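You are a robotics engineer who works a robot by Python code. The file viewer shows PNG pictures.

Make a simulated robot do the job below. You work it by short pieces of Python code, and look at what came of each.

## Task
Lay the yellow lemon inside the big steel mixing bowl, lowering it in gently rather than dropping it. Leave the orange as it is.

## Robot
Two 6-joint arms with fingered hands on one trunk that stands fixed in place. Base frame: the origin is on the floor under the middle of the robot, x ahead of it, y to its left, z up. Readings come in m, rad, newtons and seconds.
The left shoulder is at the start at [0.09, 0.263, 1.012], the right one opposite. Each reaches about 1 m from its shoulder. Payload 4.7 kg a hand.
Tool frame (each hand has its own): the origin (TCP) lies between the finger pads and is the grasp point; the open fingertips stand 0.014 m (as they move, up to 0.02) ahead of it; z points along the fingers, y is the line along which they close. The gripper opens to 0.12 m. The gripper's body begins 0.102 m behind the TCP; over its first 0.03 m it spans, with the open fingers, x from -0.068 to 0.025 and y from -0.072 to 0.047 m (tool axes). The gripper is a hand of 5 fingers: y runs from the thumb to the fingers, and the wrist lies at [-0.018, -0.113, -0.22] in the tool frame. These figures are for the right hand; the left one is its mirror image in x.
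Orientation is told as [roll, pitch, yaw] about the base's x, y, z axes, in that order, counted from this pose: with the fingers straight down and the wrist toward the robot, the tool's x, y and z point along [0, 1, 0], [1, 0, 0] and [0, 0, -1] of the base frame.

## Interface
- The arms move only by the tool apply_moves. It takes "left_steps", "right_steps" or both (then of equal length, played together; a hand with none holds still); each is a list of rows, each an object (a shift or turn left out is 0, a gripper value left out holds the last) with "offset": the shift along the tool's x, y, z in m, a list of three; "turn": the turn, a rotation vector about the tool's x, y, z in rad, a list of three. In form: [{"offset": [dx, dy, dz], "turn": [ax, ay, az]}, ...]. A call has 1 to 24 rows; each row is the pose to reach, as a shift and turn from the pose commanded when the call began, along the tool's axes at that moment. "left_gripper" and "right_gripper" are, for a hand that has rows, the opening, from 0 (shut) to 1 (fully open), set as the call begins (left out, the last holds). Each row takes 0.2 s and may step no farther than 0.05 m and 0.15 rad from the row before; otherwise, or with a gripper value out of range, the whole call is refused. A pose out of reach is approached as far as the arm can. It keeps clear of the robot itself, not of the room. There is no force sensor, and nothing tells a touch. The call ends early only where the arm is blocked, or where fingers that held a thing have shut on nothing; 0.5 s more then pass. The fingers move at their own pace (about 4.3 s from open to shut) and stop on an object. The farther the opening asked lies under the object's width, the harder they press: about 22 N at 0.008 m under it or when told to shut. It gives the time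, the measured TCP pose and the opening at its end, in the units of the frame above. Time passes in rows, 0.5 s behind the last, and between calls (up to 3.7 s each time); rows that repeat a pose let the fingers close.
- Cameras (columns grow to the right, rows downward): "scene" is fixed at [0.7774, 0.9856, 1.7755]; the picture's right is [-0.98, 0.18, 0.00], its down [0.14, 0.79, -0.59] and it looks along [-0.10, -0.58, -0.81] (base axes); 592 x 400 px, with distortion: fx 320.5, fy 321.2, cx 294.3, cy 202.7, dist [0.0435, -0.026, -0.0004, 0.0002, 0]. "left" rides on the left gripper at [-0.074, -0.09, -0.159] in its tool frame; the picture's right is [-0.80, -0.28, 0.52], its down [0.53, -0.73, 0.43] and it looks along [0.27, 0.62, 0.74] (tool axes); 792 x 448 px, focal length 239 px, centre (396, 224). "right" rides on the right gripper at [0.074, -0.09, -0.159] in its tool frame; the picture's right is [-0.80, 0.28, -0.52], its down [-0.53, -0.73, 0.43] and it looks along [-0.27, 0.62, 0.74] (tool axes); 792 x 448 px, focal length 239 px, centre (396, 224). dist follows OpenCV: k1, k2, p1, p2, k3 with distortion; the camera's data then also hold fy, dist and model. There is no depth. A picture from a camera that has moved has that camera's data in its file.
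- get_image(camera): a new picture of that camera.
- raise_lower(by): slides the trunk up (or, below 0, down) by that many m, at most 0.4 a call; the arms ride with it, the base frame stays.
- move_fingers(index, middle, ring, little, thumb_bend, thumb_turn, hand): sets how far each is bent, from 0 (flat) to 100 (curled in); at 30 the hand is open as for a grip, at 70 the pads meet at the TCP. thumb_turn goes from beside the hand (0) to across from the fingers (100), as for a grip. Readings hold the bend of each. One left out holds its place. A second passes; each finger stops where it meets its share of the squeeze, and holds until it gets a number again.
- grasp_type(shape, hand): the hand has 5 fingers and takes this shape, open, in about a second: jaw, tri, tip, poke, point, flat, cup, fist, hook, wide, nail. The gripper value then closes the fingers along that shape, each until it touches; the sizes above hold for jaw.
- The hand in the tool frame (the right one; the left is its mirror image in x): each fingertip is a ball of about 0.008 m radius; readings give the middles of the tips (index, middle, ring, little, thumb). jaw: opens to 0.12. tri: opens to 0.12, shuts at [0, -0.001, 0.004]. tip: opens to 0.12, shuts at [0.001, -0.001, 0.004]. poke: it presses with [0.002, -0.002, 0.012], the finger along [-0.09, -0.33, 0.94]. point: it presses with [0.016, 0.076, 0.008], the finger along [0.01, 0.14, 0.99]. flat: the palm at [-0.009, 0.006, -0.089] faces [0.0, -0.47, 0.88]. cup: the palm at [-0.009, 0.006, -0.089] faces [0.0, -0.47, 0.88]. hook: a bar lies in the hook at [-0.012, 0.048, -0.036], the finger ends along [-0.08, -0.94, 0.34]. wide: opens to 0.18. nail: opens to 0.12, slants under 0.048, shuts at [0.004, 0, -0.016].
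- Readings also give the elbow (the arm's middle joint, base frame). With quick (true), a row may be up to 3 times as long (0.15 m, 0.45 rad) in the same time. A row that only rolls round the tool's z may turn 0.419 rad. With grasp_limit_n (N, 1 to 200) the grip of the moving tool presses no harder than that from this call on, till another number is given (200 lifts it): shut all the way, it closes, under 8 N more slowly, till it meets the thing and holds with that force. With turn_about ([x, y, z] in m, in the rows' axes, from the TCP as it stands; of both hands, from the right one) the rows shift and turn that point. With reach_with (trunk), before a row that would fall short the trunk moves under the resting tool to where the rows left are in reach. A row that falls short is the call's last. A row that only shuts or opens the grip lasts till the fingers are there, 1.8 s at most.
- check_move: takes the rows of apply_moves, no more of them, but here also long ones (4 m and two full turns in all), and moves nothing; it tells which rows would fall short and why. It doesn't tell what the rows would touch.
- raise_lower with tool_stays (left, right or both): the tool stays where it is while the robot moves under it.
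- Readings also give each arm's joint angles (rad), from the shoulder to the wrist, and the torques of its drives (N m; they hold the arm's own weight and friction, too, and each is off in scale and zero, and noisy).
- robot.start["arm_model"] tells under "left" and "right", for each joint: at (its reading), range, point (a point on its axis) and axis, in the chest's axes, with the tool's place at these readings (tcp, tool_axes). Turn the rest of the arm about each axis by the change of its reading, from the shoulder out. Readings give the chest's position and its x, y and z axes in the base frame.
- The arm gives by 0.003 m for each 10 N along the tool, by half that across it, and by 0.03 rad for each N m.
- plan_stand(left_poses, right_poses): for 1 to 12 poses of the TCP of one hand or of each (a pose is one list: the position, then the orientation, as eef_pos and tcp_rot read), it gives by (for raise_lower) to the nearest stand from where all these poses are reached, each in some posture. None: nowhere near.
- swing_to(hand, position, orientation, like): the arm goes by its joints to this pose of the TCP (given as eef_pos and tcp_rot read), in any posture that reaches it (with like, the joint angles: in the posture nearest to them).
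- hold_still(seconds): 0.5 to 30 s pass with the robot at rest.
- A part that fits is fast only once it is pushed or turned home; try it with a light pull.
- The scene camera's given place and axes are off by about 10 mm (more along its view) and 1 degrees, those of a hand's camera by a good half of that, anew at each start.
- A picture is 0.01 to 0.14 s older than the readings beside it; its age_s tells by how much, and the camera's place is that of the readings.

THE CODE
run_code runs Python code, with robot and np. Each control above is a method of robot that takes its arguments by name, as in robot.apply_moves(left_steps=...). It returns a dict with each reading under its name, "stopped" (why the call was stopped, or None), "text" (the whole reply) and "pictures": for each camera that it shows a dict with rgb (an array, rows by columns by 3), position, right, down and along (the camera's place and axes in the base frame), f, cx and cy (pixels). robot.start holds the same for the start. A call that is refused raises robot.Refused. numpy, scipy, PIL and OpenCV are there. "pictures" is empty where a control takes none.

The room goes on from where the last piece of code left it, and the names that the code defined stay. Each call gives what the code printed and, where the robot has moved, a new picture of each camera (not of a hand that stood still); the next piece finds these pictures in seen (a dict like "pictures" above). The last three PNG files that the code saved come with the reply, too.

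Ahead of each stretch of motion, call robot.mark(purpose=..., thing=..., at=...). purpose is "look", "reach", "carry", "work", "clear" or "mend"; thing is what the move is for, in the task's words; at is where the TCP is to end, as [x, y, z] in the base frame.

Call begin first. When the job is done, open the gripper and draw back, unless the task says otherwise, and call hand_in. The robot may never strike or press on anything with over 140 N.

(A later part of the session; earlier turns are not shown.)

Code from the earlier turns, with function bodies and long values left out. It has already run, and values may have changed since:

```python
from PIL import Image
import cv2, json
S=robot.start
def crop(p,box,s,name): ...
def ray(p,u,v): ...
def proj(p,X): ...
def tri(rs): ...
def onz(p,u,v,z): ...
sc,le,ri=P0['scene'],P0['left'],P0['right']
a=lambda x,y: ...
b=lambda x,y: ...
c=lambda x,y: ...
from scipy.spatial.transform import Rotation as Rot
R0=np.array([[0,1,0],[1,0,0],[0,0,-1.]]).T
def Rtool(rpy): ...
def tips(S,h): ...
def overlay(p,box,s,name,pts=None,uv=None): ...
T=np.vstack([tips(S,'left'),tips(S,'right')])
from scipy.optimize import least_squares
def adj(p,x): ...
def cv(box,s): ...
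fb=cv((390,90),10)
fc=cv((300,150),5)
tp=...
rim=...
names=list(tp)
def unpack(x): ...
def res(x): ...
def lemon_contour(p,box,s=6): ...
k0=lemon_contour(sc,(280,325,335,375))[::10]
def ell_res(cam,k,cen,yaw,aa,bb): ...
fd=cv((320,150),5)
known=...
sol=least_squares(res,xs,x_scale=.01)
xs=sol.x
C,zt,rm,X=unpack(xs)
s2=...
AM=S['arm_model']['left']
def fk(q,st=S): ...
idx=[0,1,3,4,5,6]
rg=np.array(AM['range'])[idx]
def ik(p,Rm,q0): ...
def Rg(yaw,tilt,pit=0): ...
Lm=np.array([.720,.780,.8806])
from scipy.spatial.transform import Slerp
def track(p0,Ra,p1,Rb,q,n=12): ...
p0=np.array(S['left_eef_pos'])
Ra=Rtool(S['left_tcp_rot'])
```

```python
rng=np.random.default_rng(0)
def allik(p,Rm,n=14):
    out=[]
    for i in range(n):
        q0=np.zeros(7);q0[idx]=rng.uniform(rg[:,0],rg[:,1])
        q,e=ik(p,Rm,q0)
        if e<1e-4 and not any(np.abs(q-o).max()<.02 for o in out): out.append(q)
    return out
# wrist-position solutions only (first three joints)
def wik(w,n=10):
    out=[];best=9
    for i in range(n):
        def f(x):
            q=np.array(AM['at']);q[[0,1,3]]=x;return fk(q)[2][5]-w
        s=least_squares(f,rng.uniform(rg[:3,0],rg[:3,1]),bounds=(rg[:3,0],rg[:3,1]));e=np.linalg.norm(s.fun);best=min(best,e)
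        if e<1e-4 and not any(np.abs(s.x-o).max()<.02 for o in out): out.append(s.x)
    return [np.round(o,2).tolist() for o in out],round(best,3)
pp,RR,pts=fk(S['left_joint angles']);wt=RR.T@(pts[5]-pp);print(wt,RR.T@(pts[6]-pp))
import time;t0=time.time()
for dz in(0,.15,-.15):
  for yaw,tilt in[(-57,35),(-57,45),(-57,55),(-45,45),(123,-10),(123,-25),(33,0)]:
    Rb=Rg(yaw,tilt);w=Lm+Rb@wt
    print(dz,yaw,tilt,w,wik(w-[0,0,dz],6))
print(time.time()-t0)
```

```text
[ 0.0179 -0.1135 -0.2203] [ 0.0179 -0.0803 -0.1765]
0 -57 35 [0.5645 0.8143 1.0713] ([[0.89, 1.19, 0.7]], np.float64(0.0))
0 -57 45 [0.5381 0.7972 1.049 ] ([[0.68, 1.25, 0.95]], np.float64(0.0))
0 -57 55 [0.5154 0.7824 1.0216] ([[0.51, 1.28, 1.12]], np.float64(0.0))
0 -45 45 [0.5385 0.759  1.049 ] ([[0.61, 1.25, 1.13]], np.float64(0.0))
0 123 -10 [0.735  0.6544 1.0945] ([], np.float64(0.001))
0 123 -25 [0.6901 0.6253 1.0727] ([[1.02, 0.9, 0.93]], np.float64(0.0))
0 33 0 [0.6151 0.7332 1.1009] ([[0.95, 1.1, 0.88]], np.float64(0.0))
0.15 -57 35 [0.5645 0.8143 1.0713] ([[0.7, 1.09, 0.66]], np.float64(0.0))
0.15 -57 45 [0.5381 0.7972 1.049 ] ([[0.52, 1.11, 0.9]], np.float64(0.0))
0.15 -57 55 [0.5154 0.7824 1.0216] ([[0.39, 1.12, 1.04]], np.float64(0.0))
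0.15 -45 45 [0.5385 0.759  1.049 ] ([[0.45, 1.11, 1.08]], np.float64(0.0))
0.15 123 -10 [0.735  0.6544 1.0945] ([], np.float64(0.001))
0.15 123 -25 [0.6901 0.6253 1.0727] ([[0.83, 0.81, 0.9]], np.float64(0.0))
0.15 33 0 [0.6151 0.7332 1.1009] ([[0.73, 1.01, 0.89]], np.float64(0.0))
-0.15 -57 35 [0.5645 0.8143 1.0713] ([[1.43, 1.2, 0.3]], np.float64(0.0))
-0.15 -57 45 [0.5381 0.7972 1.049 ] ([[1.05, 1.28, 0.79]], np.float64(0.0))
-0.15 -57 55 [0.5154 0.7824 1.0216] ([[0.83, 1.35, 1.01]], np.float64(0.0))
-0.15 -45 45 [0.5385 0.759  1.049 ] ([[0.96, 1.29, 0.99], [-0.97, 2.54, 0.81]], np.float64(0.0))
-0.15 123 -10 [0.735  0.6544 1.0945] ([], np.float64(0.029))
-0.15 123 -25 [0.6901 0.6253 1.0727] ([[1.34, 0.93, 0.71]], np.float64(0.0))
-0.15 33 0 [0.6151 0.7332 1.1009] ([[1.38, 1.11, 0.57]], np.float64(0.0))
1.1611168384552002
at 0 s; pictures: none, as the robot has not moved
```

```python
def rpy(Rm): return Rot.from_matrix(Rm@R0.T).as_euler('xyz')
RG=Rg(-55,35)
pG=Lm-RG@[.003,0,.005]
pPre=pG-RG[:,2]*.085+[0,0,.025]
print(pG,pPre,rpy(RG))
for nm,p,Rm in[('grasp',pG,RG),('pre',pPre,RG)]:
    print(nm,[np.round(q,2) for q in allik(p,Rm)])
qs=np.array(S['left_joint angles'])
for qp in allik(pPre,RG):
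    print('to',np.round(qp,2))
    for s in np.linspace(0,1,9):
        pp,RR,pts=fk(qs+(qp-qs)*s);print('  ',pp,RR[:,2],pts[3],pts[5])
for yaw,tilt in[(-55,15),(-55,25),(-30,15),(0,15),(-75,20)]:
    print('bowl',yaw,tilt,[np.round(q,2) for q in allik(np.array([.75,.475,.89]),Rg(yaw,tilt))])
```

```text
[0.7156 0.7769 0.883 ] [0.6757 0.749  0.9776] [ 0.6109  0.     -0.9599]
grasp [array([ 0.84,  1.21,  0.  ,  0.79, -1.69,  1.36,  1.52]), array([ 0.84,  1.21,  0.  ,  0.79,  1.45, -1.36, -1.63])]
pre [array([ 0.83,  1.34,  0.  ,  1.03,  1.52, -1.45, -1.41]), array([-0.98,  2.5 ,  0.  ,  0.87, -2.53, -0.99, -2.26]), array([-0.98,  2.5 ,  0.  ,  0.87,  0.61,  0.99,  0.89]), array([ 0.82,  1.34,  0.  ,  1.03, -1.62,  1.45,  1.74])]
to [ 0.83  1.34  0.    1.03  1.52 -1.45 -1.41]
   [0.2931 0.4161 1.1836] [ 0.0024  0.0028 -1.    ] [0.0138 0.637  1.2075] [0.1792 0.4333 1.4037]
   [0.318  0.312  1.2627] [-0.0267 -0.5998 -0.7998] [0.0515 0.6499 1.1928] [0.2161 0.4775 1.4175]
   [0.329  0.2875 1.4072] [-0.1552 -0.9618 -0.2256] [0.0884 0.6599 1.1742] [0.2573 0.5251 1.4204]
   [0.365  0.3775 1.5491] [-0.2121 -0.8509  0.4807] [0.124  0.6667 1.1521] [0.3019 0.5742 1.4112]
   [0.445  0.552  1.6065] [-0.0812 -0.3106  0.9471] [0.1578 0.6705 1.1267] [0.3484 0.6232 1.3889]
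   [0.5531 0.7322 1.5347] [0.207  0.3543 0.912 ] [0.1895 0.671  1.0983] [0.3953 0.6699 1.3531]
   [0.6491 0.8376 1.3557] [0.4948 0.7713 0.4004] [0.2187 0.6682 1.0672] [0.4408 0.7125 1.3039]
   [0.6946 0.8339 1.1437] [ 0.6076  0.737  -0.296 ] [0.245  0.6621 1.034 ] [0.4827 0.749  1.2419]
   [0.6757 0.749  0.9776] [ 0.4699  0.329  -0.8192] [0.2682 0.6528 0.999 ] [0.5192 0.7778 1.1684]
to [-0.98  2.5   0.    0.87  0.61  0.99  0.89]
   [0.2931 0.4161 1.1836] [ 0.0024  0.0028 -1.    ] [0.0138 0.637  1.2075] [0.1792 0.4333 1.4037]
   [0.3258 0.3912 1.189 ] [-0.1406 -0.4843 -0.8636] [0.018  0.6243 1.2303] [0.2483 0.4755 1.4096]
   [0.3842 0.3888 1.2029] [-0.0193 -0.8243 -0.5659] [0.0326 0.6103 1.254 ] [0.3127 0.5227 1.3995]
   [0.4603 0.4167 1.2063] [ 0.3104 -0.9012 -0.3025] [0.0582 0.5963 1.2748] [0.3686 0.5723 1.3769]
   [0.5369 0.4727 1.1886] [ 0.6718 -0.712  -0.2044] [0.0941 0.5835 1.2887] [0.4145 0.6217 1.3453]
   [0.5987 0.5458 1.15  ] [ 0.888  -0.3616 -0.284 ] [0.1378 0.5729 1.2923] [0.4509 0.6683 1.3077]
   [0.6395 0.6225 1.0974] [ 0.8842 -0.0017 -0.4671] [0.1861 0.5655 1.2828] [0.4794 0.7105 1.2658]
   [0.6627 0.6919 1.0386] [ 0.7068  0.2449 -0.6637] [0.2345 0.5617 1.2586] [0.5018 0.7471 1.2197]
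   [0.6757 0.749  0.9776] [ 0.4699  0.329  -0.8192] [0.2781 0.5617 1.2195] [0.5191 0.7777 1.1684]
to [-0.98  2.5   0.    0.87 -2.53 -0.99 -2.26]
   [0.2931 0.4161 1.1836] [ 0.0024  0.0028 -1.    ] [0.0138 0.637  1.2075] [0.1792 0.4333 1.4037]
   [0.4096 0.4515 1.2221] [ 0.2238 -0.1165 -0.9677] [0.018  0.6243 1.2303] [0.2483 0.4755 1.4096]
   [0.5123 0.5254 1.2516] [ 0.4412 -0.0655 -0.895 ] [0.0326 0.6103 1.254 ] [0.3127 0.5228 1.3995]
   [0.5897 0.6111 1.2704] [ 0.5957  0.0946 -0.7977] [0.0583 0.5963 1.2747] [0.3686 0.5724 1.3769]
   [0.6452 0.6818 1.2751] [ 0.6769  0.2676 -0.6857] [0.0941 0.5835 1.2887] [0.4145 0.6218 1.3453]
   [0.6873 0.7235 1.2547] [ 0.7113  0.3774 -0.593 ] [0.1379 0.5729 1.2922] [0.4509 0.6684 1.3077]
   [0.7162 0.7391 1.1962] [ 0.7135  0.4021 -0.5739] [0.1862 0.5655 1.2827] [0.4794 0.7106 1.2657]
   [0.7181 0.7429 1.0976] [ 0.6529  0.3702 -0.6609] [0.2346 0.5618 1.2585] [0.5018 0.7473 1.2197]
   [0.6757 0.749  0.9776] [ 0.4699  0.329  -0.8192] [0.2782 0.5618 1.2193] [0.5191 0.7778 1.1683]
to [ 0.82  1.34  0.    1.03 -1.62  1.45  1.74]
   [0.2931 0.4161 1.1836] [ 0.0024  0.0028 -1.    ] [0.0138 0.637  1.2075] [0.1792 0.4333 1.4037]
   [0.3554 0.4163 1.2209] [ 0.13   -0.4186 -0.8988] [0.0515 0.6499 1.1928] [0.2162 0.4775 1.4174]
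   [0.4239 0.4394 1.2571] [ 0.3515 -0.6963 -0.6258] [0.0884 0.6599 1.1743] [0.2574 0.525  1.4204]
   [0.4936 0.4876 1.2788] [ 0.6172 -0.7298 -0.294 ] [0.1239 0.6667 1.1522] [0.3019 0.5741 1.4111]
   [0.5577 0.5546 1.2736] [ 0.8553 -0.5153 -0.0535] [0.1578 0.6705 1.1267] [0.3484 0.623  1.3888]
   [0.6098 0.6271 1.235 ] [ 0.9881 -0.1531 -0.0167] [0.1894 0.671  1.0983] [0.3954 0.6698 1.3531]
   [0.6462 0.69   1.1658] [ 0.9601  0.1956 -0.2   ] [0.2186 0.6682 1.0672] [0.4408 0.7123 1.3038]
   [0.6668 0.7318 1.0758] [ 0.7673  0.3809 -0.516 ] [0.2448 0.6622 1.0339] [0.4827 0.7489 1.2419]
   [0.6757 0.749  0.9776] [ 0.4699  0.329  -0.8192] [0.268  0.6529 0.9989] [0.5191 0.7777 1.1684]
bowl -55 15 [array([ 0.94,  0.88,  0.  ,  1.32,  1.19, -1.69, -0.81]), array([ 0.94,  0.88,  0.  ,  1.32, -1.95,  1.69,  2.33])]
bowl -55 25 [array([ 0.86,  0.9 ,  0.  ,  1.49,  1.12, -1.59, -0.81])]
bowl -30 15 [array([ 0.91,  0.85,  0.  ,  1.5 ,  0.9 , -1.69, -0.37]), array([ 0.91,  0.85,  0.  ,  1.5 , -2.25,  1.69,  2.78])]
bowl 0 15 [array([ 0.94,  0.73,  0.  ,  1.57,  0.46, -1.86,  0.03])]
bowl -75 20 [array([ 0.96,  0.89,  0.  ,  1.22, -1.8 ,  1.73,  1.94]), array([ 0.96,  0.89,  0.  ,  1.21,  1.34, -1.73, -1.2 ])]
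at 0 s; pictures: none, as the robot has not moved
```

```python
RG=Rg(-55,31)
pG=Lm-RG@[.003,0,.005]
pPre=pG-RG[:,2]*.085+[0,0,.03]
qp,e=ik(pPre,RG,[.82,1.34,0,1.03,-1.62,1.45,1.74]);print(qp,e,ik(pG,RG,qp))
robot.mark(purpose='reach',thing='yellow lemon',at=pG.tolist())
try:
    r=robot.swing_to(hand='left',position=pPre.tolist(),orientation=rpy(RG).tolist(),like=qp.tolist())
    print(pPre,rpy(RG));print(r['text'])
except robot.Refused as ex: print('refused',ex)
```

```text
[ 0.9626  1.2942  0.      0.8842 -1.71    1.5665  1.7009] 5.280210311812977e-09 (array([ 0.9429,  1.1868,  0.    ,  0.6612, -1.7594,  1.4408,  1.4837]), np.float64(1.868485198283268e-10))
[0.6799 0.7519 0.9862] [ 0.5411  0.     -0.9599]
t: 8.2
left_eef_pos: [0.6804, 0.7522, 0.9874]
left_tcp_rot: [0.54, 0.0, -0.957]
left_grip_width: 0.1196
left_shape: jaw
left_bend: [30.0, 30.0, 30.0, 30.0, 30.0, 97.0]
left_fingertips: [[-0.0066, 0.0682, 0.0035], [0.013, 0.068, 0.0043], [0.0336, 0.0692, 0.0003], [0.0517, 0.0664, -0.0221], [-0.0003, -0.0687, 0.0035]]
left_joint angles: [0.956, 1.306, 0.0, 0.909, -1.7, 1.569, 1.721]
left_joint torques: [20.34, 21.91, -0.44, 5.81, 1.09, -1.02, 0.01]
left_elbow: [0.2942, 0.6408, 1.0169]
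right_eef_pos: [0.706, 0.0743, 1.273]
right_tcp_rot: [-0.002, 0.004, 0.0]
right_grip_width: 0.1193
right_shape: jaw
right_bend: [30.0, 30.0, 30.0, 30.0, 30.0, 97.0]
right_fingertips: [[0.0073, 0.0676, 0.0034], [-0.0129, 0.0678, 0.0049], [-0.0336, 0.0695, 0.0002], [-0.0507, 0.0669, -0.0213], [-0.0003, -0.0681, 0.0032]]
right_joint angles: [2.183, 0.082, 0.0, 0.469, 0.236, -1.922, 0.49]
right_joint torques: [23.81, 14.96, 0.31, 6.36, -0.53, 1.11, -0.07]
right_elbow: [0.4094, -0.09, 1.2604]
trunk travel left (down, up): [-0.477, 0.463]
chest position: [0.0053, 0.0032, 0.9995]
chest axes: [[1.0, 0.0, -0.0044], [0.0, 1.0, -0.0032], [0.0044, 0.0032, 1.0]]
at 8 s; pictures: scene, left
```

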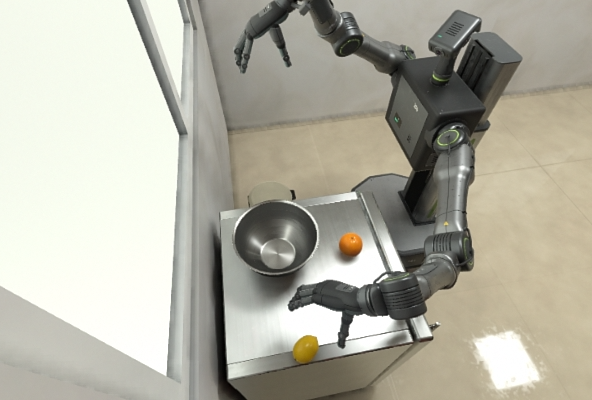

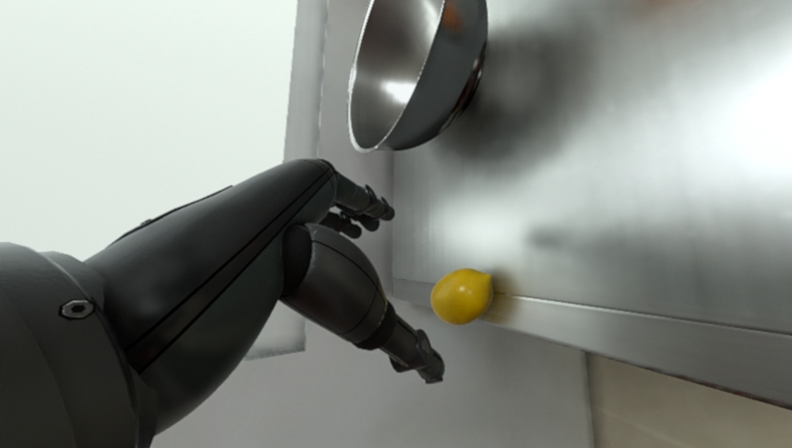

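```python
r1=r;P1=dict(seen);l1=P1['left'];s1=P1['scene']
print({k:v for k,v in l1.items() if k!='rgb'})
T1=tips(r1,'left')
L1=adj(l1,xs[6:12]);S1=adj(s1,xs[:6])
ring=np.array([[rm[0]+rm[3]*np.cos(t),rm[1]+rm[3]*np.sin(t),rm[2]] for t in np.linspace(0,6.28,40)])
overlay(L1,(370,230,570,370),6,'a.png',np.vstack([Lm,X['fls'],[.6867,.7577,.8811],[.6,.774,zt],[.65,.774,zt]]))
overlay(L1,(330,0,520,170),6,'b.png',ring)
overlay(S1,(270,270,370,370),10,'c.png',T1)
```

```text
{'position': array([0.5113, 0.7414, 1.084 ]), 'right': array([-0.5033, -0.0137, -0.8639]), 'down': array([ 0.1308,  0.9871, -0.0919]), 'along': array([ 0.8541, -0.1593, -0.4951]), 'f': 238.7, 'cx': 396.0, 'cy': 224.0, 'age_s': 0.03}
at 8 s; pictures: a.png, b.png, c.png
```

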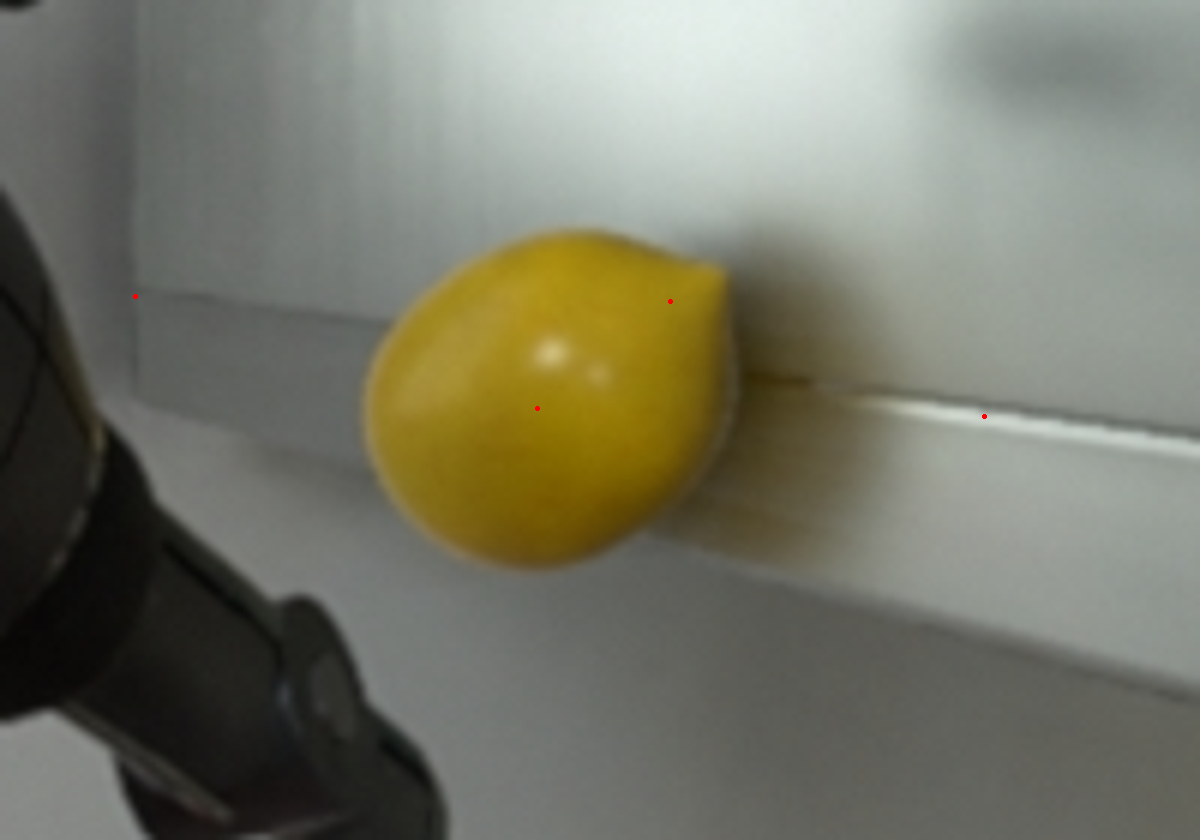

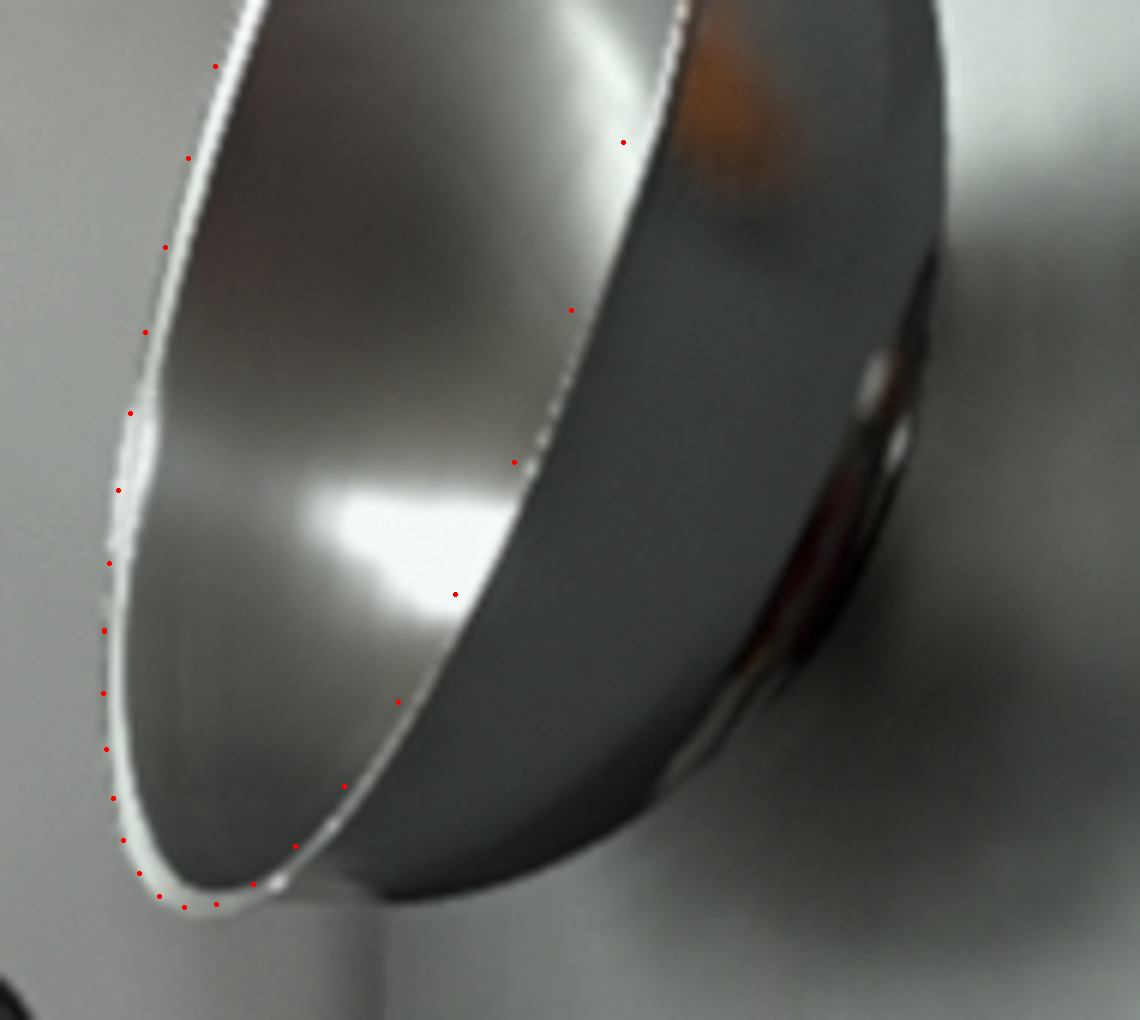

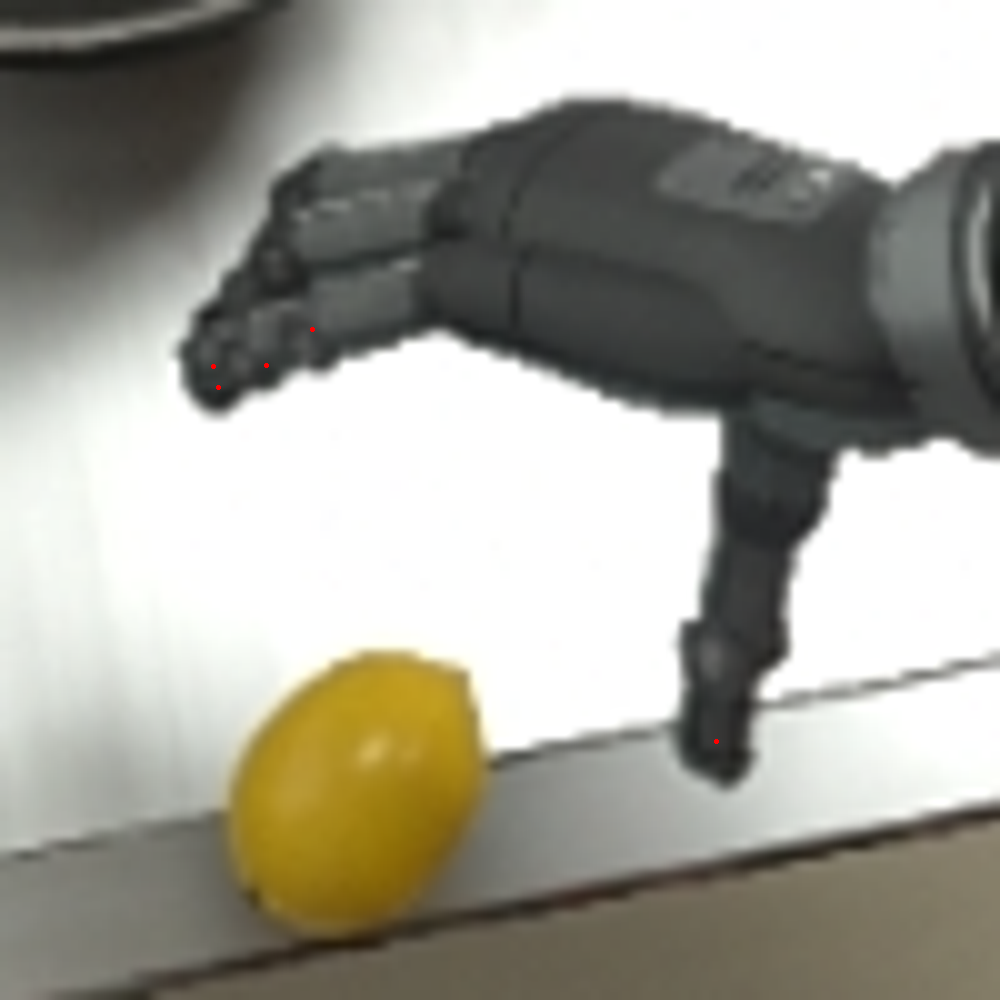

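```python
ga=cv((370,230),6);gb=cv((330,0),6);gc=cv((270,270),10)
known+=[('scene',T1[4],gc(717,747),.8),('scene',T1[2],gc(216,381),.8)]
tp['fls'].append(('l1',ga(136,290)))
rim+=[('l1',gb(*q)) for q in[(255,5),(185,220),(125,520),(118,720),(150,870),(215,903),(330,828),(440,670),(545,435),(630,210),(683,10)]]
k1=np.array([ga(*q) for q in[(363,405),(380,340),(440,277),(510,240),(580,229),(640,242),(738,370),(718,450),(660,520),(595,558),(530,571),(460,555),(395,500)]])
def unpack(x):
    C={'scene':adj(sc,x[0:6]),'left':adj(le,x[6:12]),'right':adj(ri,x[12:18]),'l1':adj(adj(l1,x[6:12]),x[50:56])}
    return C,x[18],x[19:23],dict(zip(names,x[23:50].reshape(-1,3)))
def res2(x):
    C,zt,rm,X=unpack(x);cen=x[56:59];yaw,aa,bb=x[59:62];tipp=x[62:65]
    r=list(res(x))+list(x[50:53]/.001)+list(x[53:56]/.002)
    r+=list(ell_res(C['scene'],k0[::3],cen,yaw,aa,bb)/.0015)+list(ell_res(C['l1'],k1,cen,yaw,aa,bb)/.001)
    r.append((cen[2]-bb-zt)/.0015)
    r+=list((proj(C['scene'],tipp)[0]-a(584,835))/.7)+list((proj(C['l1'],tipp)[0]-ga(722,270))/1.)
    e=X['fls']-X['nls'];e/=np.linalg.norm(e)
    for q in[(380,319),(800,382),(1190,436)]: r.append(np.cross(e,onz(C['l1'],*ga(*q),zt)-X['nls'])[2]/.001)
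    return np.array(r)
x0=np.r_[xs[:50],np.zeros(6),Lm,.55,.038,.0285,.6867,.7577,.88]
sol=least_squares(res2,x0,x_scale=.01);xs2=sol.x
C,zt,rm,X=unpack(xs2)
print(sol.cost,len(sol.fun),xs2[:18].reshape(3,6),zt,rm,X,xs2[50:56],xs2[56:],np.degrees(xs2[59]),sep='\n')
sd=np.sqrt(np.diag(np.linalg.inv(sol.jac.T@sol.jac)));print(sd[18:23],sd[56:])
```

```text
30.67007742394645
182
[[-0.0027 -0.0108 -0.0133  0.0199 -0.0042  0.008 ]
 [-0.0024 -0.0023 -0.0032 -0.0057  0.0016 -0.0011]
 [ 0.0068  0.0055  0.0039 -0.004  -0.0046 -0.0084]]
0.8507664638762793
[0.7503 0.4738 0.9729 0.1262]
{'frc': array([0.9304, 0.2662, 0.8508]), 'frs': array([0.9294, 0.3032, 0.8506]), 'nrc': array([0.4221, 0.2678, 0.8509]), 'nrs': array([0.4241, 0.3028, 0.8508]), 'fls': array([0.9298, 0.7726, 0.8509]), 'nls': array([0.4235, 0.7729, 0.8508]), 'base': array([0.7502, 0.4736, 0.8529]), 'orange': array([0.5153, 0.5028, 0.8876]), 'stem': array([0.5142, 0.5002, 0.9228])}
[-0.0006  0.0005 -0.0003 -0.     -0.0006 -0.0009]
[0.7194 0.7789 0.8801 0.5249 0.039  0.0293 0.6841 0.7531 0.8697]
30.075628687872747
[0.0021 0.0012 0.0011 0.0014 0.0004] [0.0014 0.001  0.0018 0.0409 0.0008 0.0004 0.002  0.0013 0.0031]
at 8 s; pictures: none, as the robot has not moved
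```

```python
Lm=xs2[56:59].copy()
cmd=[pPre.copy(),RG.copy()]
def rows_for(poses):
    p,Rm=cmd
    return [{'offset':(Rm.T@(q-p)).tolist(),'turn':Rot.from_matrix(Rm.T@Q).as_rotvec().tolist()} for q,Q in poses]
def go(poses,**kw):
    r=robot.apply_moves(left_steps=rows_for(poses),**kw)
    cmd[0],cmd[1]=poses[-1][0].copy(),poses[-1][1].copy()
    print('stopped',r['stopped'],'cmd',cmd[0],rpy(cmd[1]))
    print('\n'.join(l for l in r['text'].split('\n') if not l.startswith('right')))
    return r
def ease(n): 
    s=np.linspace(0,1,n+1)[1:];return s*s*(3-2*s)
pG=Lm-RG@[.003,0,.005]
robot.mark(purpose='reach',thing='yellow lemon',at=pG.tolist())
r2=go([(pPre+(pG-pPre)*s,RG) for s in ease(7)],left_gripper=0.75)
```

```text
stopped None cmd [0.7152 0.776  0.8828] [ 0.5411  0.     -0.9599]
t: 10.1
left_eef_pos: [0.7161, 0.7764, 0.8823]
left_tcp_rot: [0.538, 0.0, -0.957]
left_grip_width: 0.0877
left_shape: jaw
left_bend: [40.0, 40.0, 40.0, 40.0, 41.0, 99.0]
left_fingertips: [[-0.0068, 0.0522, 0.005], [0.0125, 0.0533, 0.0053], [0.033, 0.0544, -0.0003], [0.0514, 0.0556, -0.0163], [0.0002, -0.0537, 0.0022]]
left_joint angles: [0.915, 1.199, 0.0, 0.719, -1.74, 1.442, 1.524]
left_joint torques: [22.51, 22.14, -0.29, 6.56, 1.17, -0.9, -0.07]
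left_elbow: [0.3156, 0.6225, 0.9767]
left joints allow a turn about the tool's z of: [0.175, -0.873]
trunk travel left (down, up): [-0.477, 0.463]
chest position: [0.0055, 0.0033, 0.9995]
chest axes: [[1.0, 0.0, -0.0046], [0.0, 1.0, -0.0033], [0.0046, 0.0033, 1.0]]
at 10 s; pictures: scene, left
```

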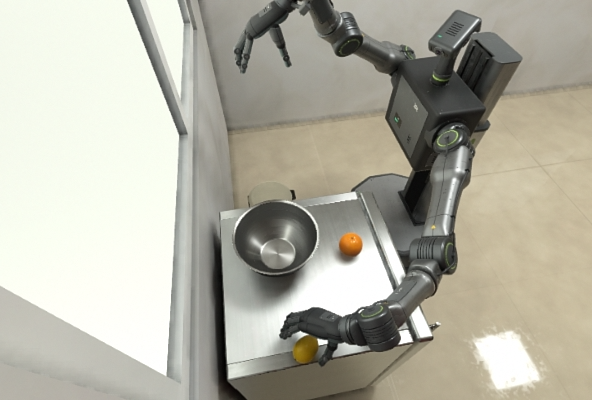

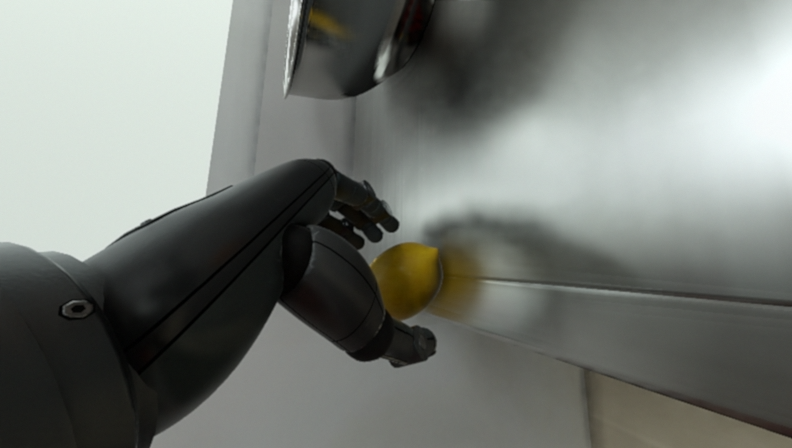

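```python
P2=dict(seen);L2=adj(P2['left'],xs2[6:12]);S2=adj(P2['scene'],xs2[:6])
T2=tips(r2,'left')
def outline(cam,cen,yaw,aa,bb,Rl=None):
    Rz=Rot.from_euler('z',yaw).as_matrix() if Rl is None else Rl;D=np.array([aa,bb,bb])
    o=Rz.T@(cam['position']-cen)/D;n=np.linalg.norm(o);e=o/n
    u=np.cross(e,[0,0,1]);u/=np.linalg.norm(u);v=np.cross(e,u)
    return np.array([cen+Rz@(D*(e/n+np.sqrt(1-1/n**2)*(u*np.cos(t)+v*np.sin(t)))) for t in np.linspace(0,6.28,30)])
overlay(L2,(320,180,480,380),6,'a.png',np.vstack([T2,Lm,outline(L2,Lm,*xs2[59:62])]))
overlay(S2,(270,295,350,375),12,'b.png',np.vstack([T2,Lm,outline(S2,Lm,*xs2[59:62])]))
print(Rtool(r2['left_tcp_rot']).T@(Lm-r2['left_eef_pos']),T2)
```

```text
[ 0.0024 -0.0002  0.004 ] [[0.7435 0.7318 0.8745]
 [0.7578 0.7406 0.8842]
 [0.7705 0.7482 0.8995]
 [0.7774 0.7516 0.9226]
 [0.6862 0.821  0.8805]]
at 10 s; pictures: a.png, b.png
```

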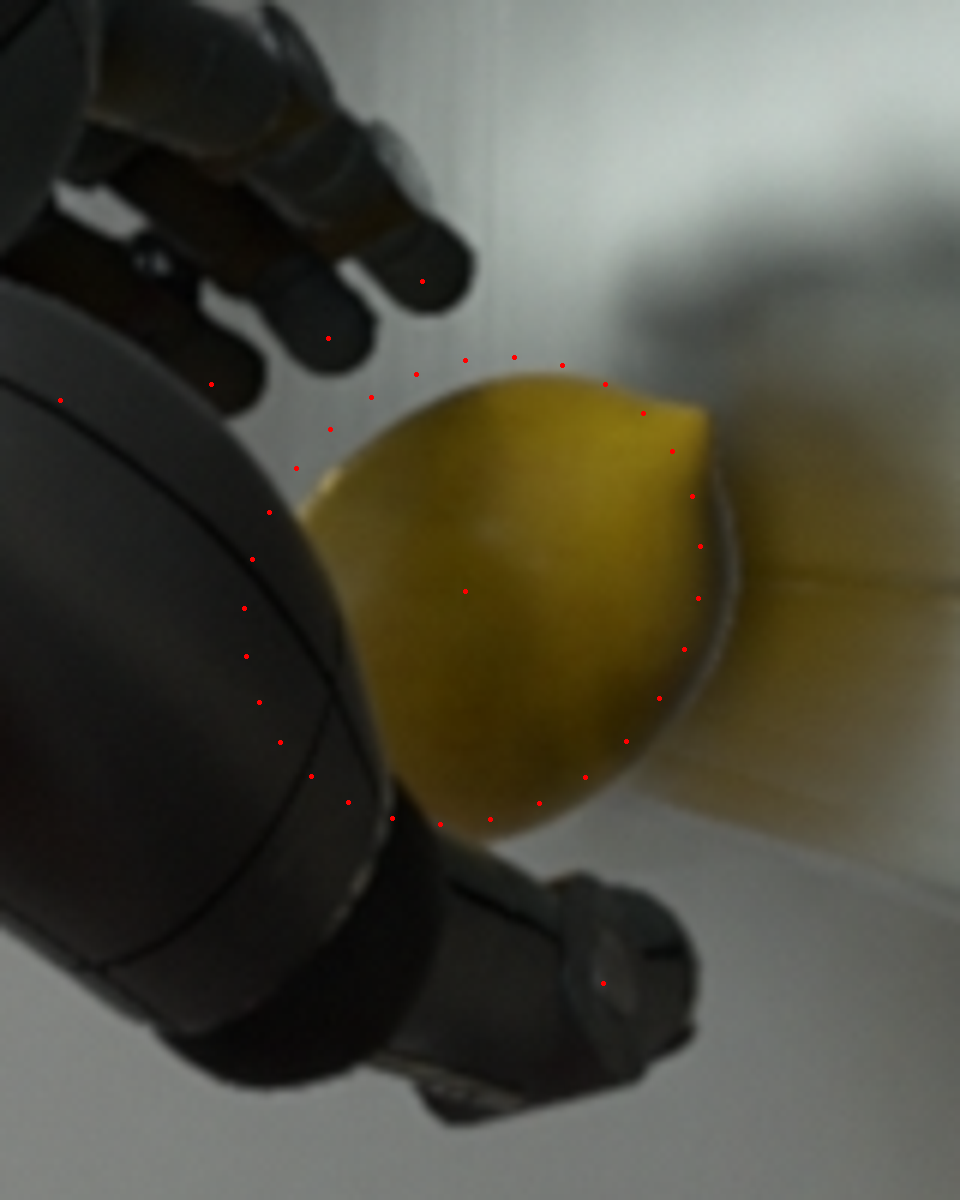

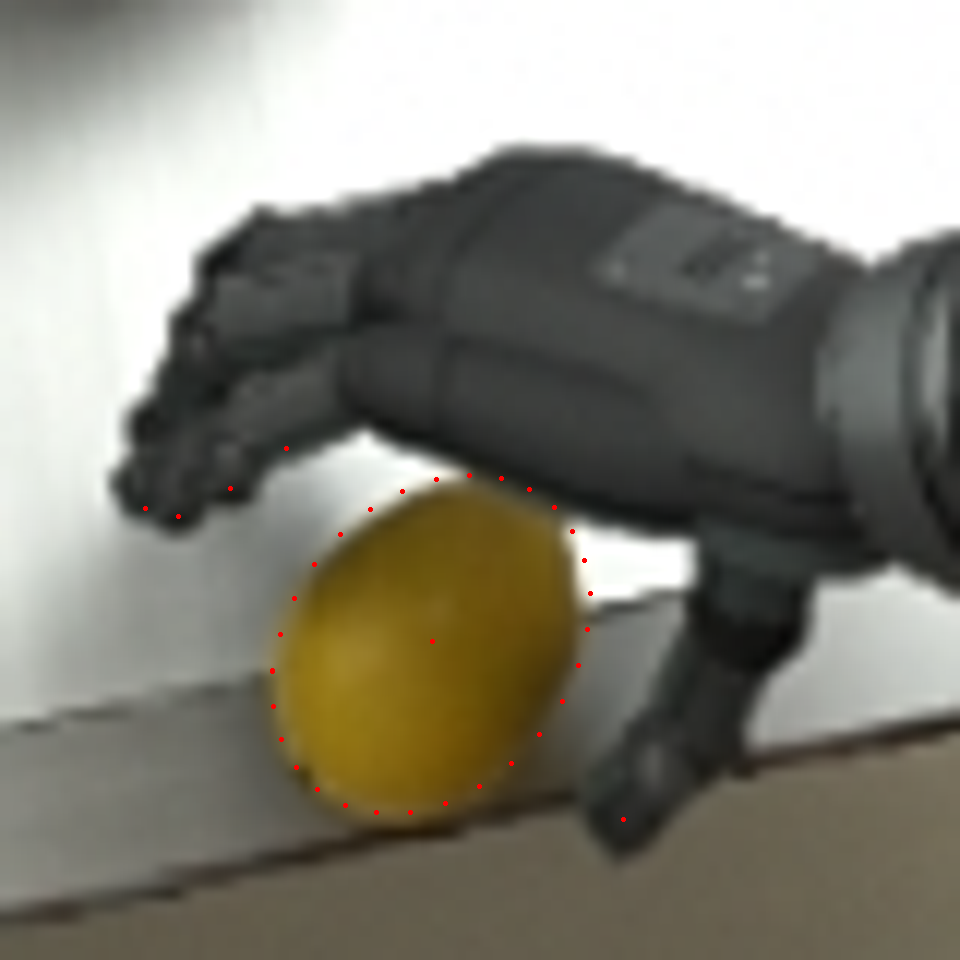

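```python
g1=robot.get_image(camera='left');g2=robot.get_image(camera='scene')
print(g1['text']);print(P2['left']['age_s'])
l2=g1['pictures']['left'];L2=adj(l2,xs2[6:12]);S2=adj(g2['pictures']['scene'],xs2[:6])
print(l2['position'],P2['left']['position'])
rr=g1 if 'left_eef_pos' in g1 else r2
T2=tips(rr,'left')
overlay(L2,(320,180,480,380),6,'a.png',np.vstack([T2,Lm,outline(L2,Lm,*xs2[59:62])]))
overlay(S2,(270,295,350,375),12,'b.png',np.vstack([T2,Lm,outline(S2,Lm,*xs2[59:62])]))
```

```text
taken
0.032
[0.5451 0.7666 0.9812] [0.5451 0.7666 0.9812]
at 10 s; pictures: a.png, b.png
```

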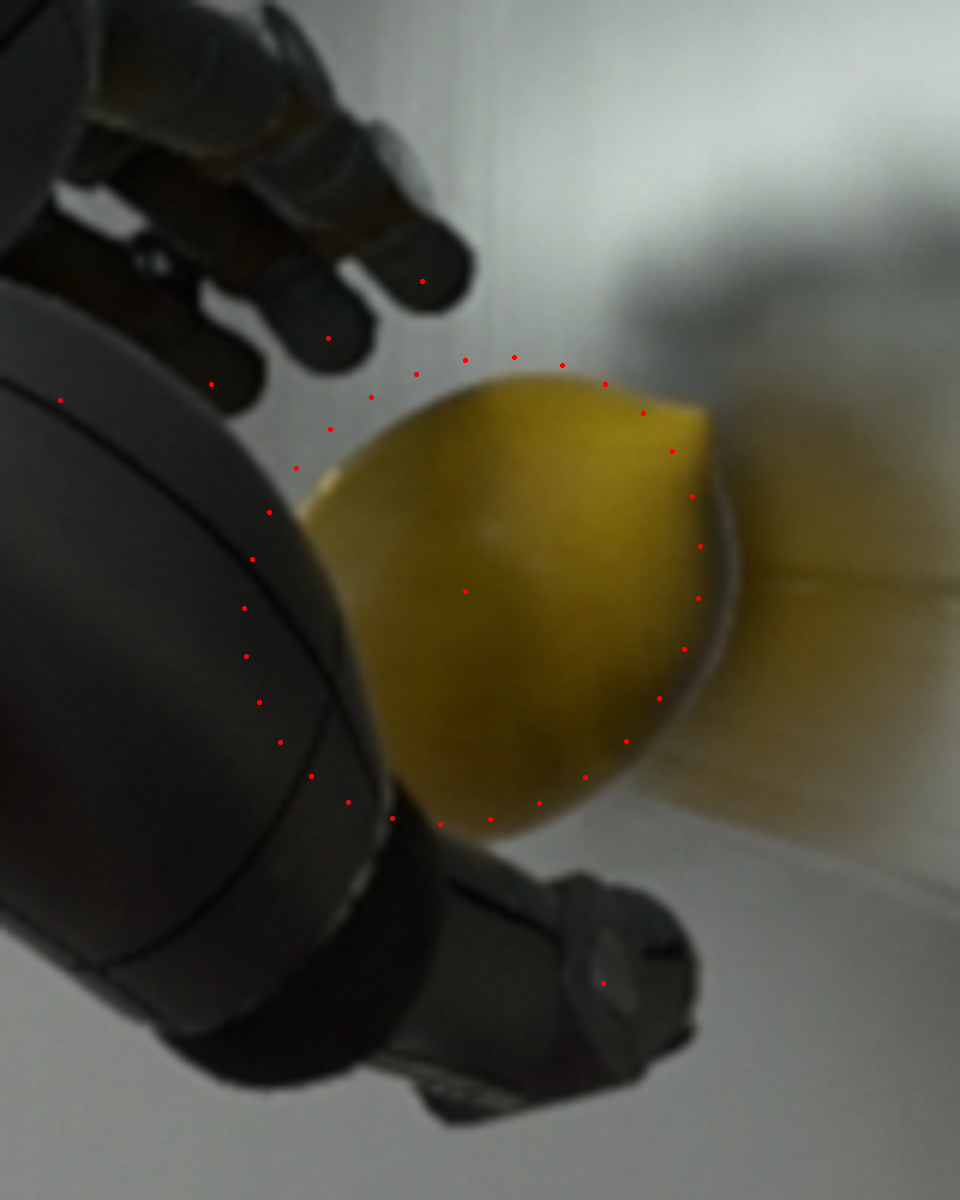

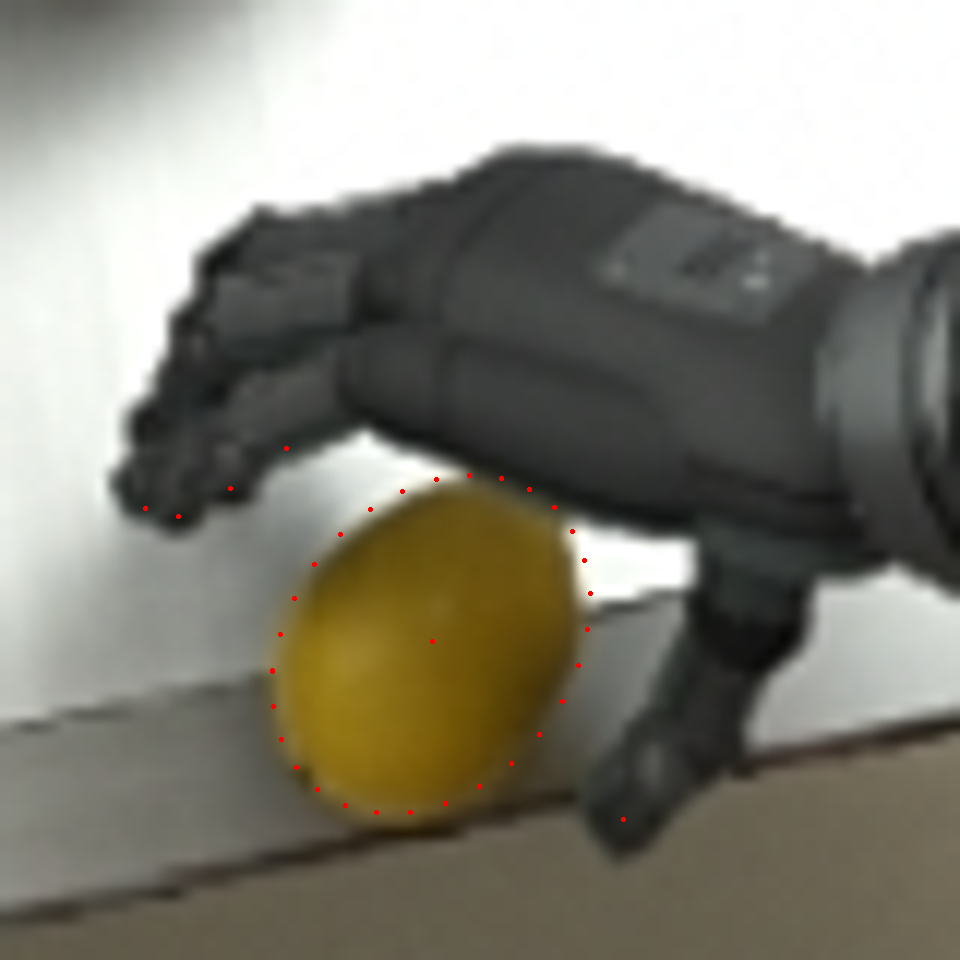

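```python
reads=[S,r1,r2];pics=[le,l1,l2]
for rd,p in zip(reads,pics):
    Rm=Rtool(rd['left_tcp_rot']);print(Rm.T@(p['position']-rd['left_eef_pos']),Rm.T@p['right'],Rm.T@p['along'])
Bn=np.mean([Rtool(rd['left_tcp_rot']).T@np.stack([p['right'],p['down'],p['along']],1) for rd,p in zip(reads,pics)],0)
def pose(rd,d): return np.array(rd['left_eef_pos'])+d[:3],Rot.from_rotvec(d[3:]).as_matrix()@Rtool(rd['left_tcp_rot'])
def handcam(p,Rm,e):
    B=Rm@Bn
    return adj({'position':p+Rm@[-.074,-.09,-.159],'right':B[:,0],'down':B[:,1],'along':B[:,2],'f':238.7,'cx':395.5,'cy':223.5},e)
ha=cv((320,180),6);hb=cv((270,295),12)
k2=np.array([ha(*q) for q in[(305,510),(370,437),(450,390),(540,373),(600,381),(740,560),(722,660),(660,750),(580,808),(490,841)]])
known_all=known; known=[k for k in known_all[:13] if k[0]=='right']+known_all[:2]
def unpack(x):
    ps=[pose(reads[0],x[65:71]),pose(reads[1],x[50:56]),pose(reads[2],x[71:77])]
    C={'scene':adj(sc,x[0:6]),'right':adj(ri,x[12:18]),'ps':ps}
    for n,p in zip(['left','l1','l2'],ps): C[n]=handcam(*p,x[6:12])
    return C,x[18],x[19:23],dict(zip(names,x[23:50].reshape(-1,3)))
ft=[(0,'scene',3,fb(295,712),1),(0,'scene',2,fb(235,725),1),(0,'scene',4,fb(660,580),1.5),
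(0,'left',0,fc(438,316),1),(0,'left',1,fc(360,372),1),(0,'left',2,fc(272,408),1),(0,'left',4,fc(666,1100),2.5),
(1,'scene',4,gc(717,747),.8),(1,'scene',2,gc(216,381),.8),
(2,'l2',0,ha(428,267),1),(2,'l2',1,ha(331,328),1),(2,'l2',2,ha(222,372),1),(2,'scene',4,hb(622,815),.8),(2,'scene',2,hb(178,501),.8),(2,'scene',1,hb(143,490),.8)]
def res3(x):
    C,zt,rm,X=unpack(x);cen=x[56:59];yaw,aa,bb=x[59:62]
    r=list(res2(x))
    for o in(65,71): r+=list(x[o:o+3]/.001)+list(x[o+3:o+6]/.002)
    for i,cn,j,uv,s in ft:
        p,Rm=C['ps'][i];r+=list((proj(C[cn],p+Rm@reads[i]['left_fingertips'][j])[0]-uv)/s)
    r+=list(ell_res(C['l2'],k2,cen,yaw,aa,bb)/.0008)+list((proj(C['l2'],x[62:65])[0]-ha(706,411))/1.2)
    return np.array(r)
sol=least_squares(res3,np.r_[xs2,np.zeros(12)],x_scale=.01);xs3=sol.x
C,zt,rm,X=unpack(xs3)
print(sol.cost,len(sol.fun),xs3[:18].reshape(3,6),zt,rm,X['base'],xs3[50:56],xs3[65:71],xs3[71:77],xs3[56:65],sep='\n')
p,Rm=C['ps'][2];print('lemon in tool',Rm.T@(xs3[56:59]-p),'tcp over table',p[2]-zt)
```

```text
[-0.0715 -0.0906 -0.1589] [-0.804  -0.2796  0.5249] [0.2652 0.6214 0.7372]
[-0.0742 -0.0886 -0.1571] [-0.8038 -0.2787  0.5254] [0.2656 0.6222 0.7364]
[-0.0742 -0.0905 -0.1595] [-0.8038 -0.2803  0.5249] [0.265  0.621  0.7376]
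68.91662035240545
218
[[-0.0014 -0.0081 -0.014   0.0217 -0.004   0.0042]
 [-0.0031 -0.0012 -0.003  -0.006  -0.0029 -0.0029]
 [ 0.0076  0.0058  0.0033 -0.0024 -0.0087 -0.0087]]
0.8519870886471868
[0.7488 0.4757 0.9737 0.1263]
[0.7486 0.4756 0.854 ]
[-0.0012  0.0003 -0.001  -0.0005  0.0008 -0.0002]
[-0.0001  0.0001 -0.0002  0.001   0.      0.    ]
[ 0.0016 -0.0009  0.0012  0.     -0.      0.0005]
[0.7171 0.781  0.8809 0.5056 0.0395 0.0288 0.6814 0.7552 0.8724]
lemon in tool [ 0.001  -0.0049  0.0036] tcp over table 0.03148883003335623
at 10 s; pictures: none, as the robot has not moved
```

```python
pG2=pG+RG@[-.0015,-.004,.004]
robot.mark(purpose='reach',thing='yellow lemon',at=pG2.tolist())
r3=go([(pG+(pG2-pG)*s,RG) for s in(.5,1,1)],left_gripper=0.35,grasp_limit_n=14)
```

```text
stopped None cmd [0.7135 0.7797 0.8786] [ 0.5411  0.     -0.9599]
t: 12.1
left_eef_pos: [0.7138, 0.7788, 0.8792]
left_tcp_rot: [0.538, 0.0, -0.957]
left_grip_width: 0.0471
left_shape: jaw
left_bend: [55.0, 53.0, 57.0, 58.0, 55.0, 100.0]
left_fingertips: [[-0.0078, 0.0323, 0.0046], [0.0131, 0.0339, 0.0049], [0.0332, 0.0279, 0.0001], [0.0517, 0.0303, -0.0133], [-0.0011, -0.033, 0.0033]]
left_joint angles: [0.908, 1.203, 0.0, 0.716, -1.733, 1.438, 1.517]
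left_joint torques: [22.21, 23.28, -0.37, 7.09, 1.44, -0.91, 0.01]
left_elbow: [0.3159, 0.6263, 0.9746]
left joints allow a turn about the tool's z of: [0.175, -0.873]
trunk travel left (down, up): [-0.477, 0.463]
chest position: [0.0055, 0.0034, 0.9995]
chest axes: [[1.0, 0.0, -0.0046], [0.0, 1.0, -0.0034], [0.0046, 0.0034, 1.0]]
at 12 s; pictures: scene, left
```

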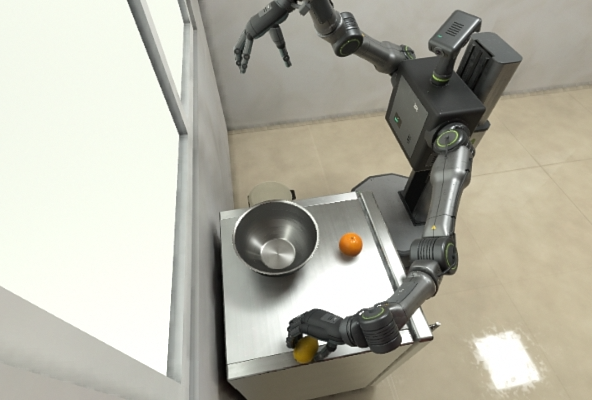

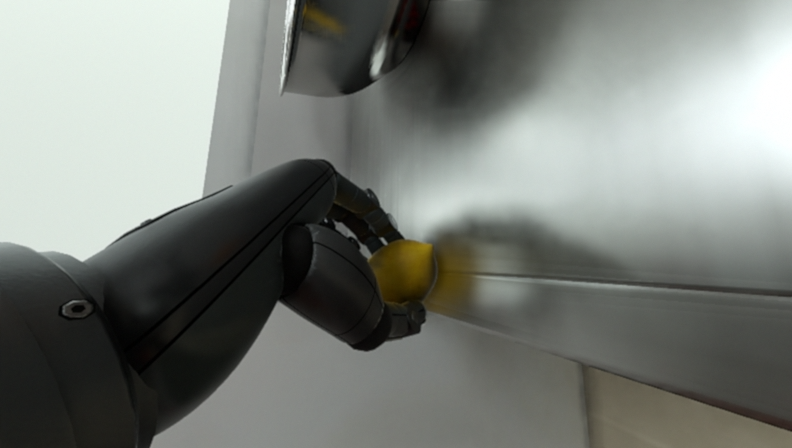

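```python
P3=dict(seen);p3=(np.array(r3['left_eef_pos'])+cmd[0])/2;R3=Rtool(r3['left_tcp_rot'])
L3=handcam(p3,R3,xs3[6:12]);L3['rgb']=P3['left']['rgb'];S3=adj(P3['scene'],xs3[:6]);Lm=xs3[56:59].copy()
T3=tips(r3,'left')
def bright(p,g=.6):
    q=dict(p);q['rgb']=(255*(p['rgb']/255.)**g).astype(np.uint8);return q
overlay(bright(L3),(320,180,480,380),6,'a.png',np.vstack([T3,Lm,outline(L3,Lm,*xs3[59:62])]))
overlay(bright(S3),(270,295,350,375),12,'b.png',np.vstack([T3,Lm,outline(S3,Lm,*xs3[59:62])]))
print(R3.T@(Lm-p3))
from scipy.interpolate import CubicSpline
RB=Rg(-60,16)
bowl=np.array([.749,.475])
pOver=np.array([bowl[0]-.001,bowl[1],.985])
def spline(pts,n):
    pts=np.array(pts);d=np.r_[0,np.cumsum(np.linalg.norm(np.diff(pts,axis=0),axis=1))]
    c=CubicSpline(d,pts,bc_type='natural')(np.linspace(0,d[-1],400))
    s=np.r_[0,np.cumsum(np.linalg.norm(np.diff(c,axis=0),axis=1))]
    w=np.minimum(1,np.minimum(np.arange(1,n+1),np.arange(n,0,-1))/4);u=np.cumsum(w)/w.sum()
    return np.stack([np.interp(u*s[-1],s,c[:,i]) for i in range(3)],1),u
pp,u=spline([pG2,pG2+[0,-.008,.06],[.718,.72,1.01],[.73,.62,1.045],[.742,.52,1.038],pOver],18)
sl=Slerp([0,1],Rot.from_matrix([RG,RB]))
carry=[(q,sl(float(np.clip((s-.2)/.75,0,1))).as_matrix()) for q,s in zip(pp,u)]
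q=np.array(r3['left_joint angles'])
for p,Rm in carry:
    q,e=ik(p,Rm,q);print(p,np.round(q,2),round(e,4))
print(robot.check_move(left_steps=rows_for(carry+[(np.array([*bowl,.882]),RB)]))['text'])
pe=np.array([*bowl,.882])
for nm,v in[('cam',[-.074,-.09,-.159]),('wrist',[.018,-.113,-.22]),('thumbbase',[-.025,-.072,-.102]),('side',[.068,.047,-.102])]:
    w=pe+RB@v;print(nm,w,np.linalg.norm(w[:2]-bowl),w[2]-rm[2])
```

```text
[0.0043 0.0005 0.0003]
[0.7135 0.7794 0.8858] [ 0.95  1.19  0.    0.66 -1.76  1.45  1.48] 0.0
[0.7134 0.7784 0.9002] [ 0.97  1.2   0.    0.65 -1.77  1.47  1.49] 0.0
[0.7133 0.7758 0.9216] [ 1.02  1.2   0.    0.64 -1.8   1.49  1.5 ] 0.0
[0.7137 0.7679 0.9492] [ 1.06  1.21  0.    0.66 -1.82  1.53  1.54] 0.0
[0.7148 0.7542 0.9744] [ 1.11  1.21  0.    0.67 -1.86  1.58  1.58] 0.0
[0.7164 0.7359 0.9964] [ 1.16  1.2   0.    0.69 -1.89  1.63  1.63] 0.0
[0.7187 0.7136 1.0144] [ 1.2   1.18  0.    0.72 -1.91  1.67  1.69] 0.0
[0.7216 0.6883 1.0276] [ 1.22  1.16  0.    0.77 -1.92  1.71  1.76] 0.0
[0.7249 0.6612 1.0366] [ 1.23  1.14  0.    0.83 -1.92  1.75  1.83] 0.0
[0.7284 0.6333 1.0427] [ 1.24  1.11  0.    0.88 -1.93  1.78  1.9 ] 0.0
[0.7318 0.6051 1.0472] [ 1.24  1.08  0.    0.93 -1.93  1.8   1.97] 0.0
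[0.7352 0.5766 1.0497] [ 1.25  1.05  0.    0.98 -1.93  1.83  2.04] 0.0
[0.7386 0.5482 1.048 ] [ 1.25  1.02  0.    1.03 -1.93  1.84  2.1 ] 0.0
[0.7418 0.5213 1.0388] [ 1.23  0.98  0.    1.08 -1.93  1.85  2.16] 0.0
[0.7446 0.4997 1.0202] [ 1.2   0.95  0.    1.13 -1.92  1.85  2.21] 0.0
[0.7464 0.4867 1.003 ] [ 1.17  0.93  0.    1.16 -1.92  1.84  2.23] 0.0
[0.7475 0.4788 0.9911] [ 1.14  0.92  0.    1.19 -1.92  1.82  2.25] 0.0
[0.748 0.475 0.985] [ 1.13  0.91  0.    1.2  -1.92  1.82  2.26] 0.0
every row is in reach
left fingertips at the last pose, as now bent (base frame): [[0.76, 0.445, 0.875], [0.778, 0.452, 0.881], [0.79, 0.467, 0.891], [0.803, 0.472, 0.909], [0.732, 0.503, 0.879]]
cam [0.6044 0.4955 1.0144] 0.14599908832173877 0.040770472525330725
wrist [0.655  0.5512 1.0984] 0.12102536749883612 0.1247660727127321
thumbbase [0.6678 0.5113 0.9732] 0.08890029784898262 -0.0005152137081204655
side [0.8048 0.4529 0.9988] 0.059971834934295774 0.025119060382860492
at 12 s; pictures: scene, a.png, b.png
```

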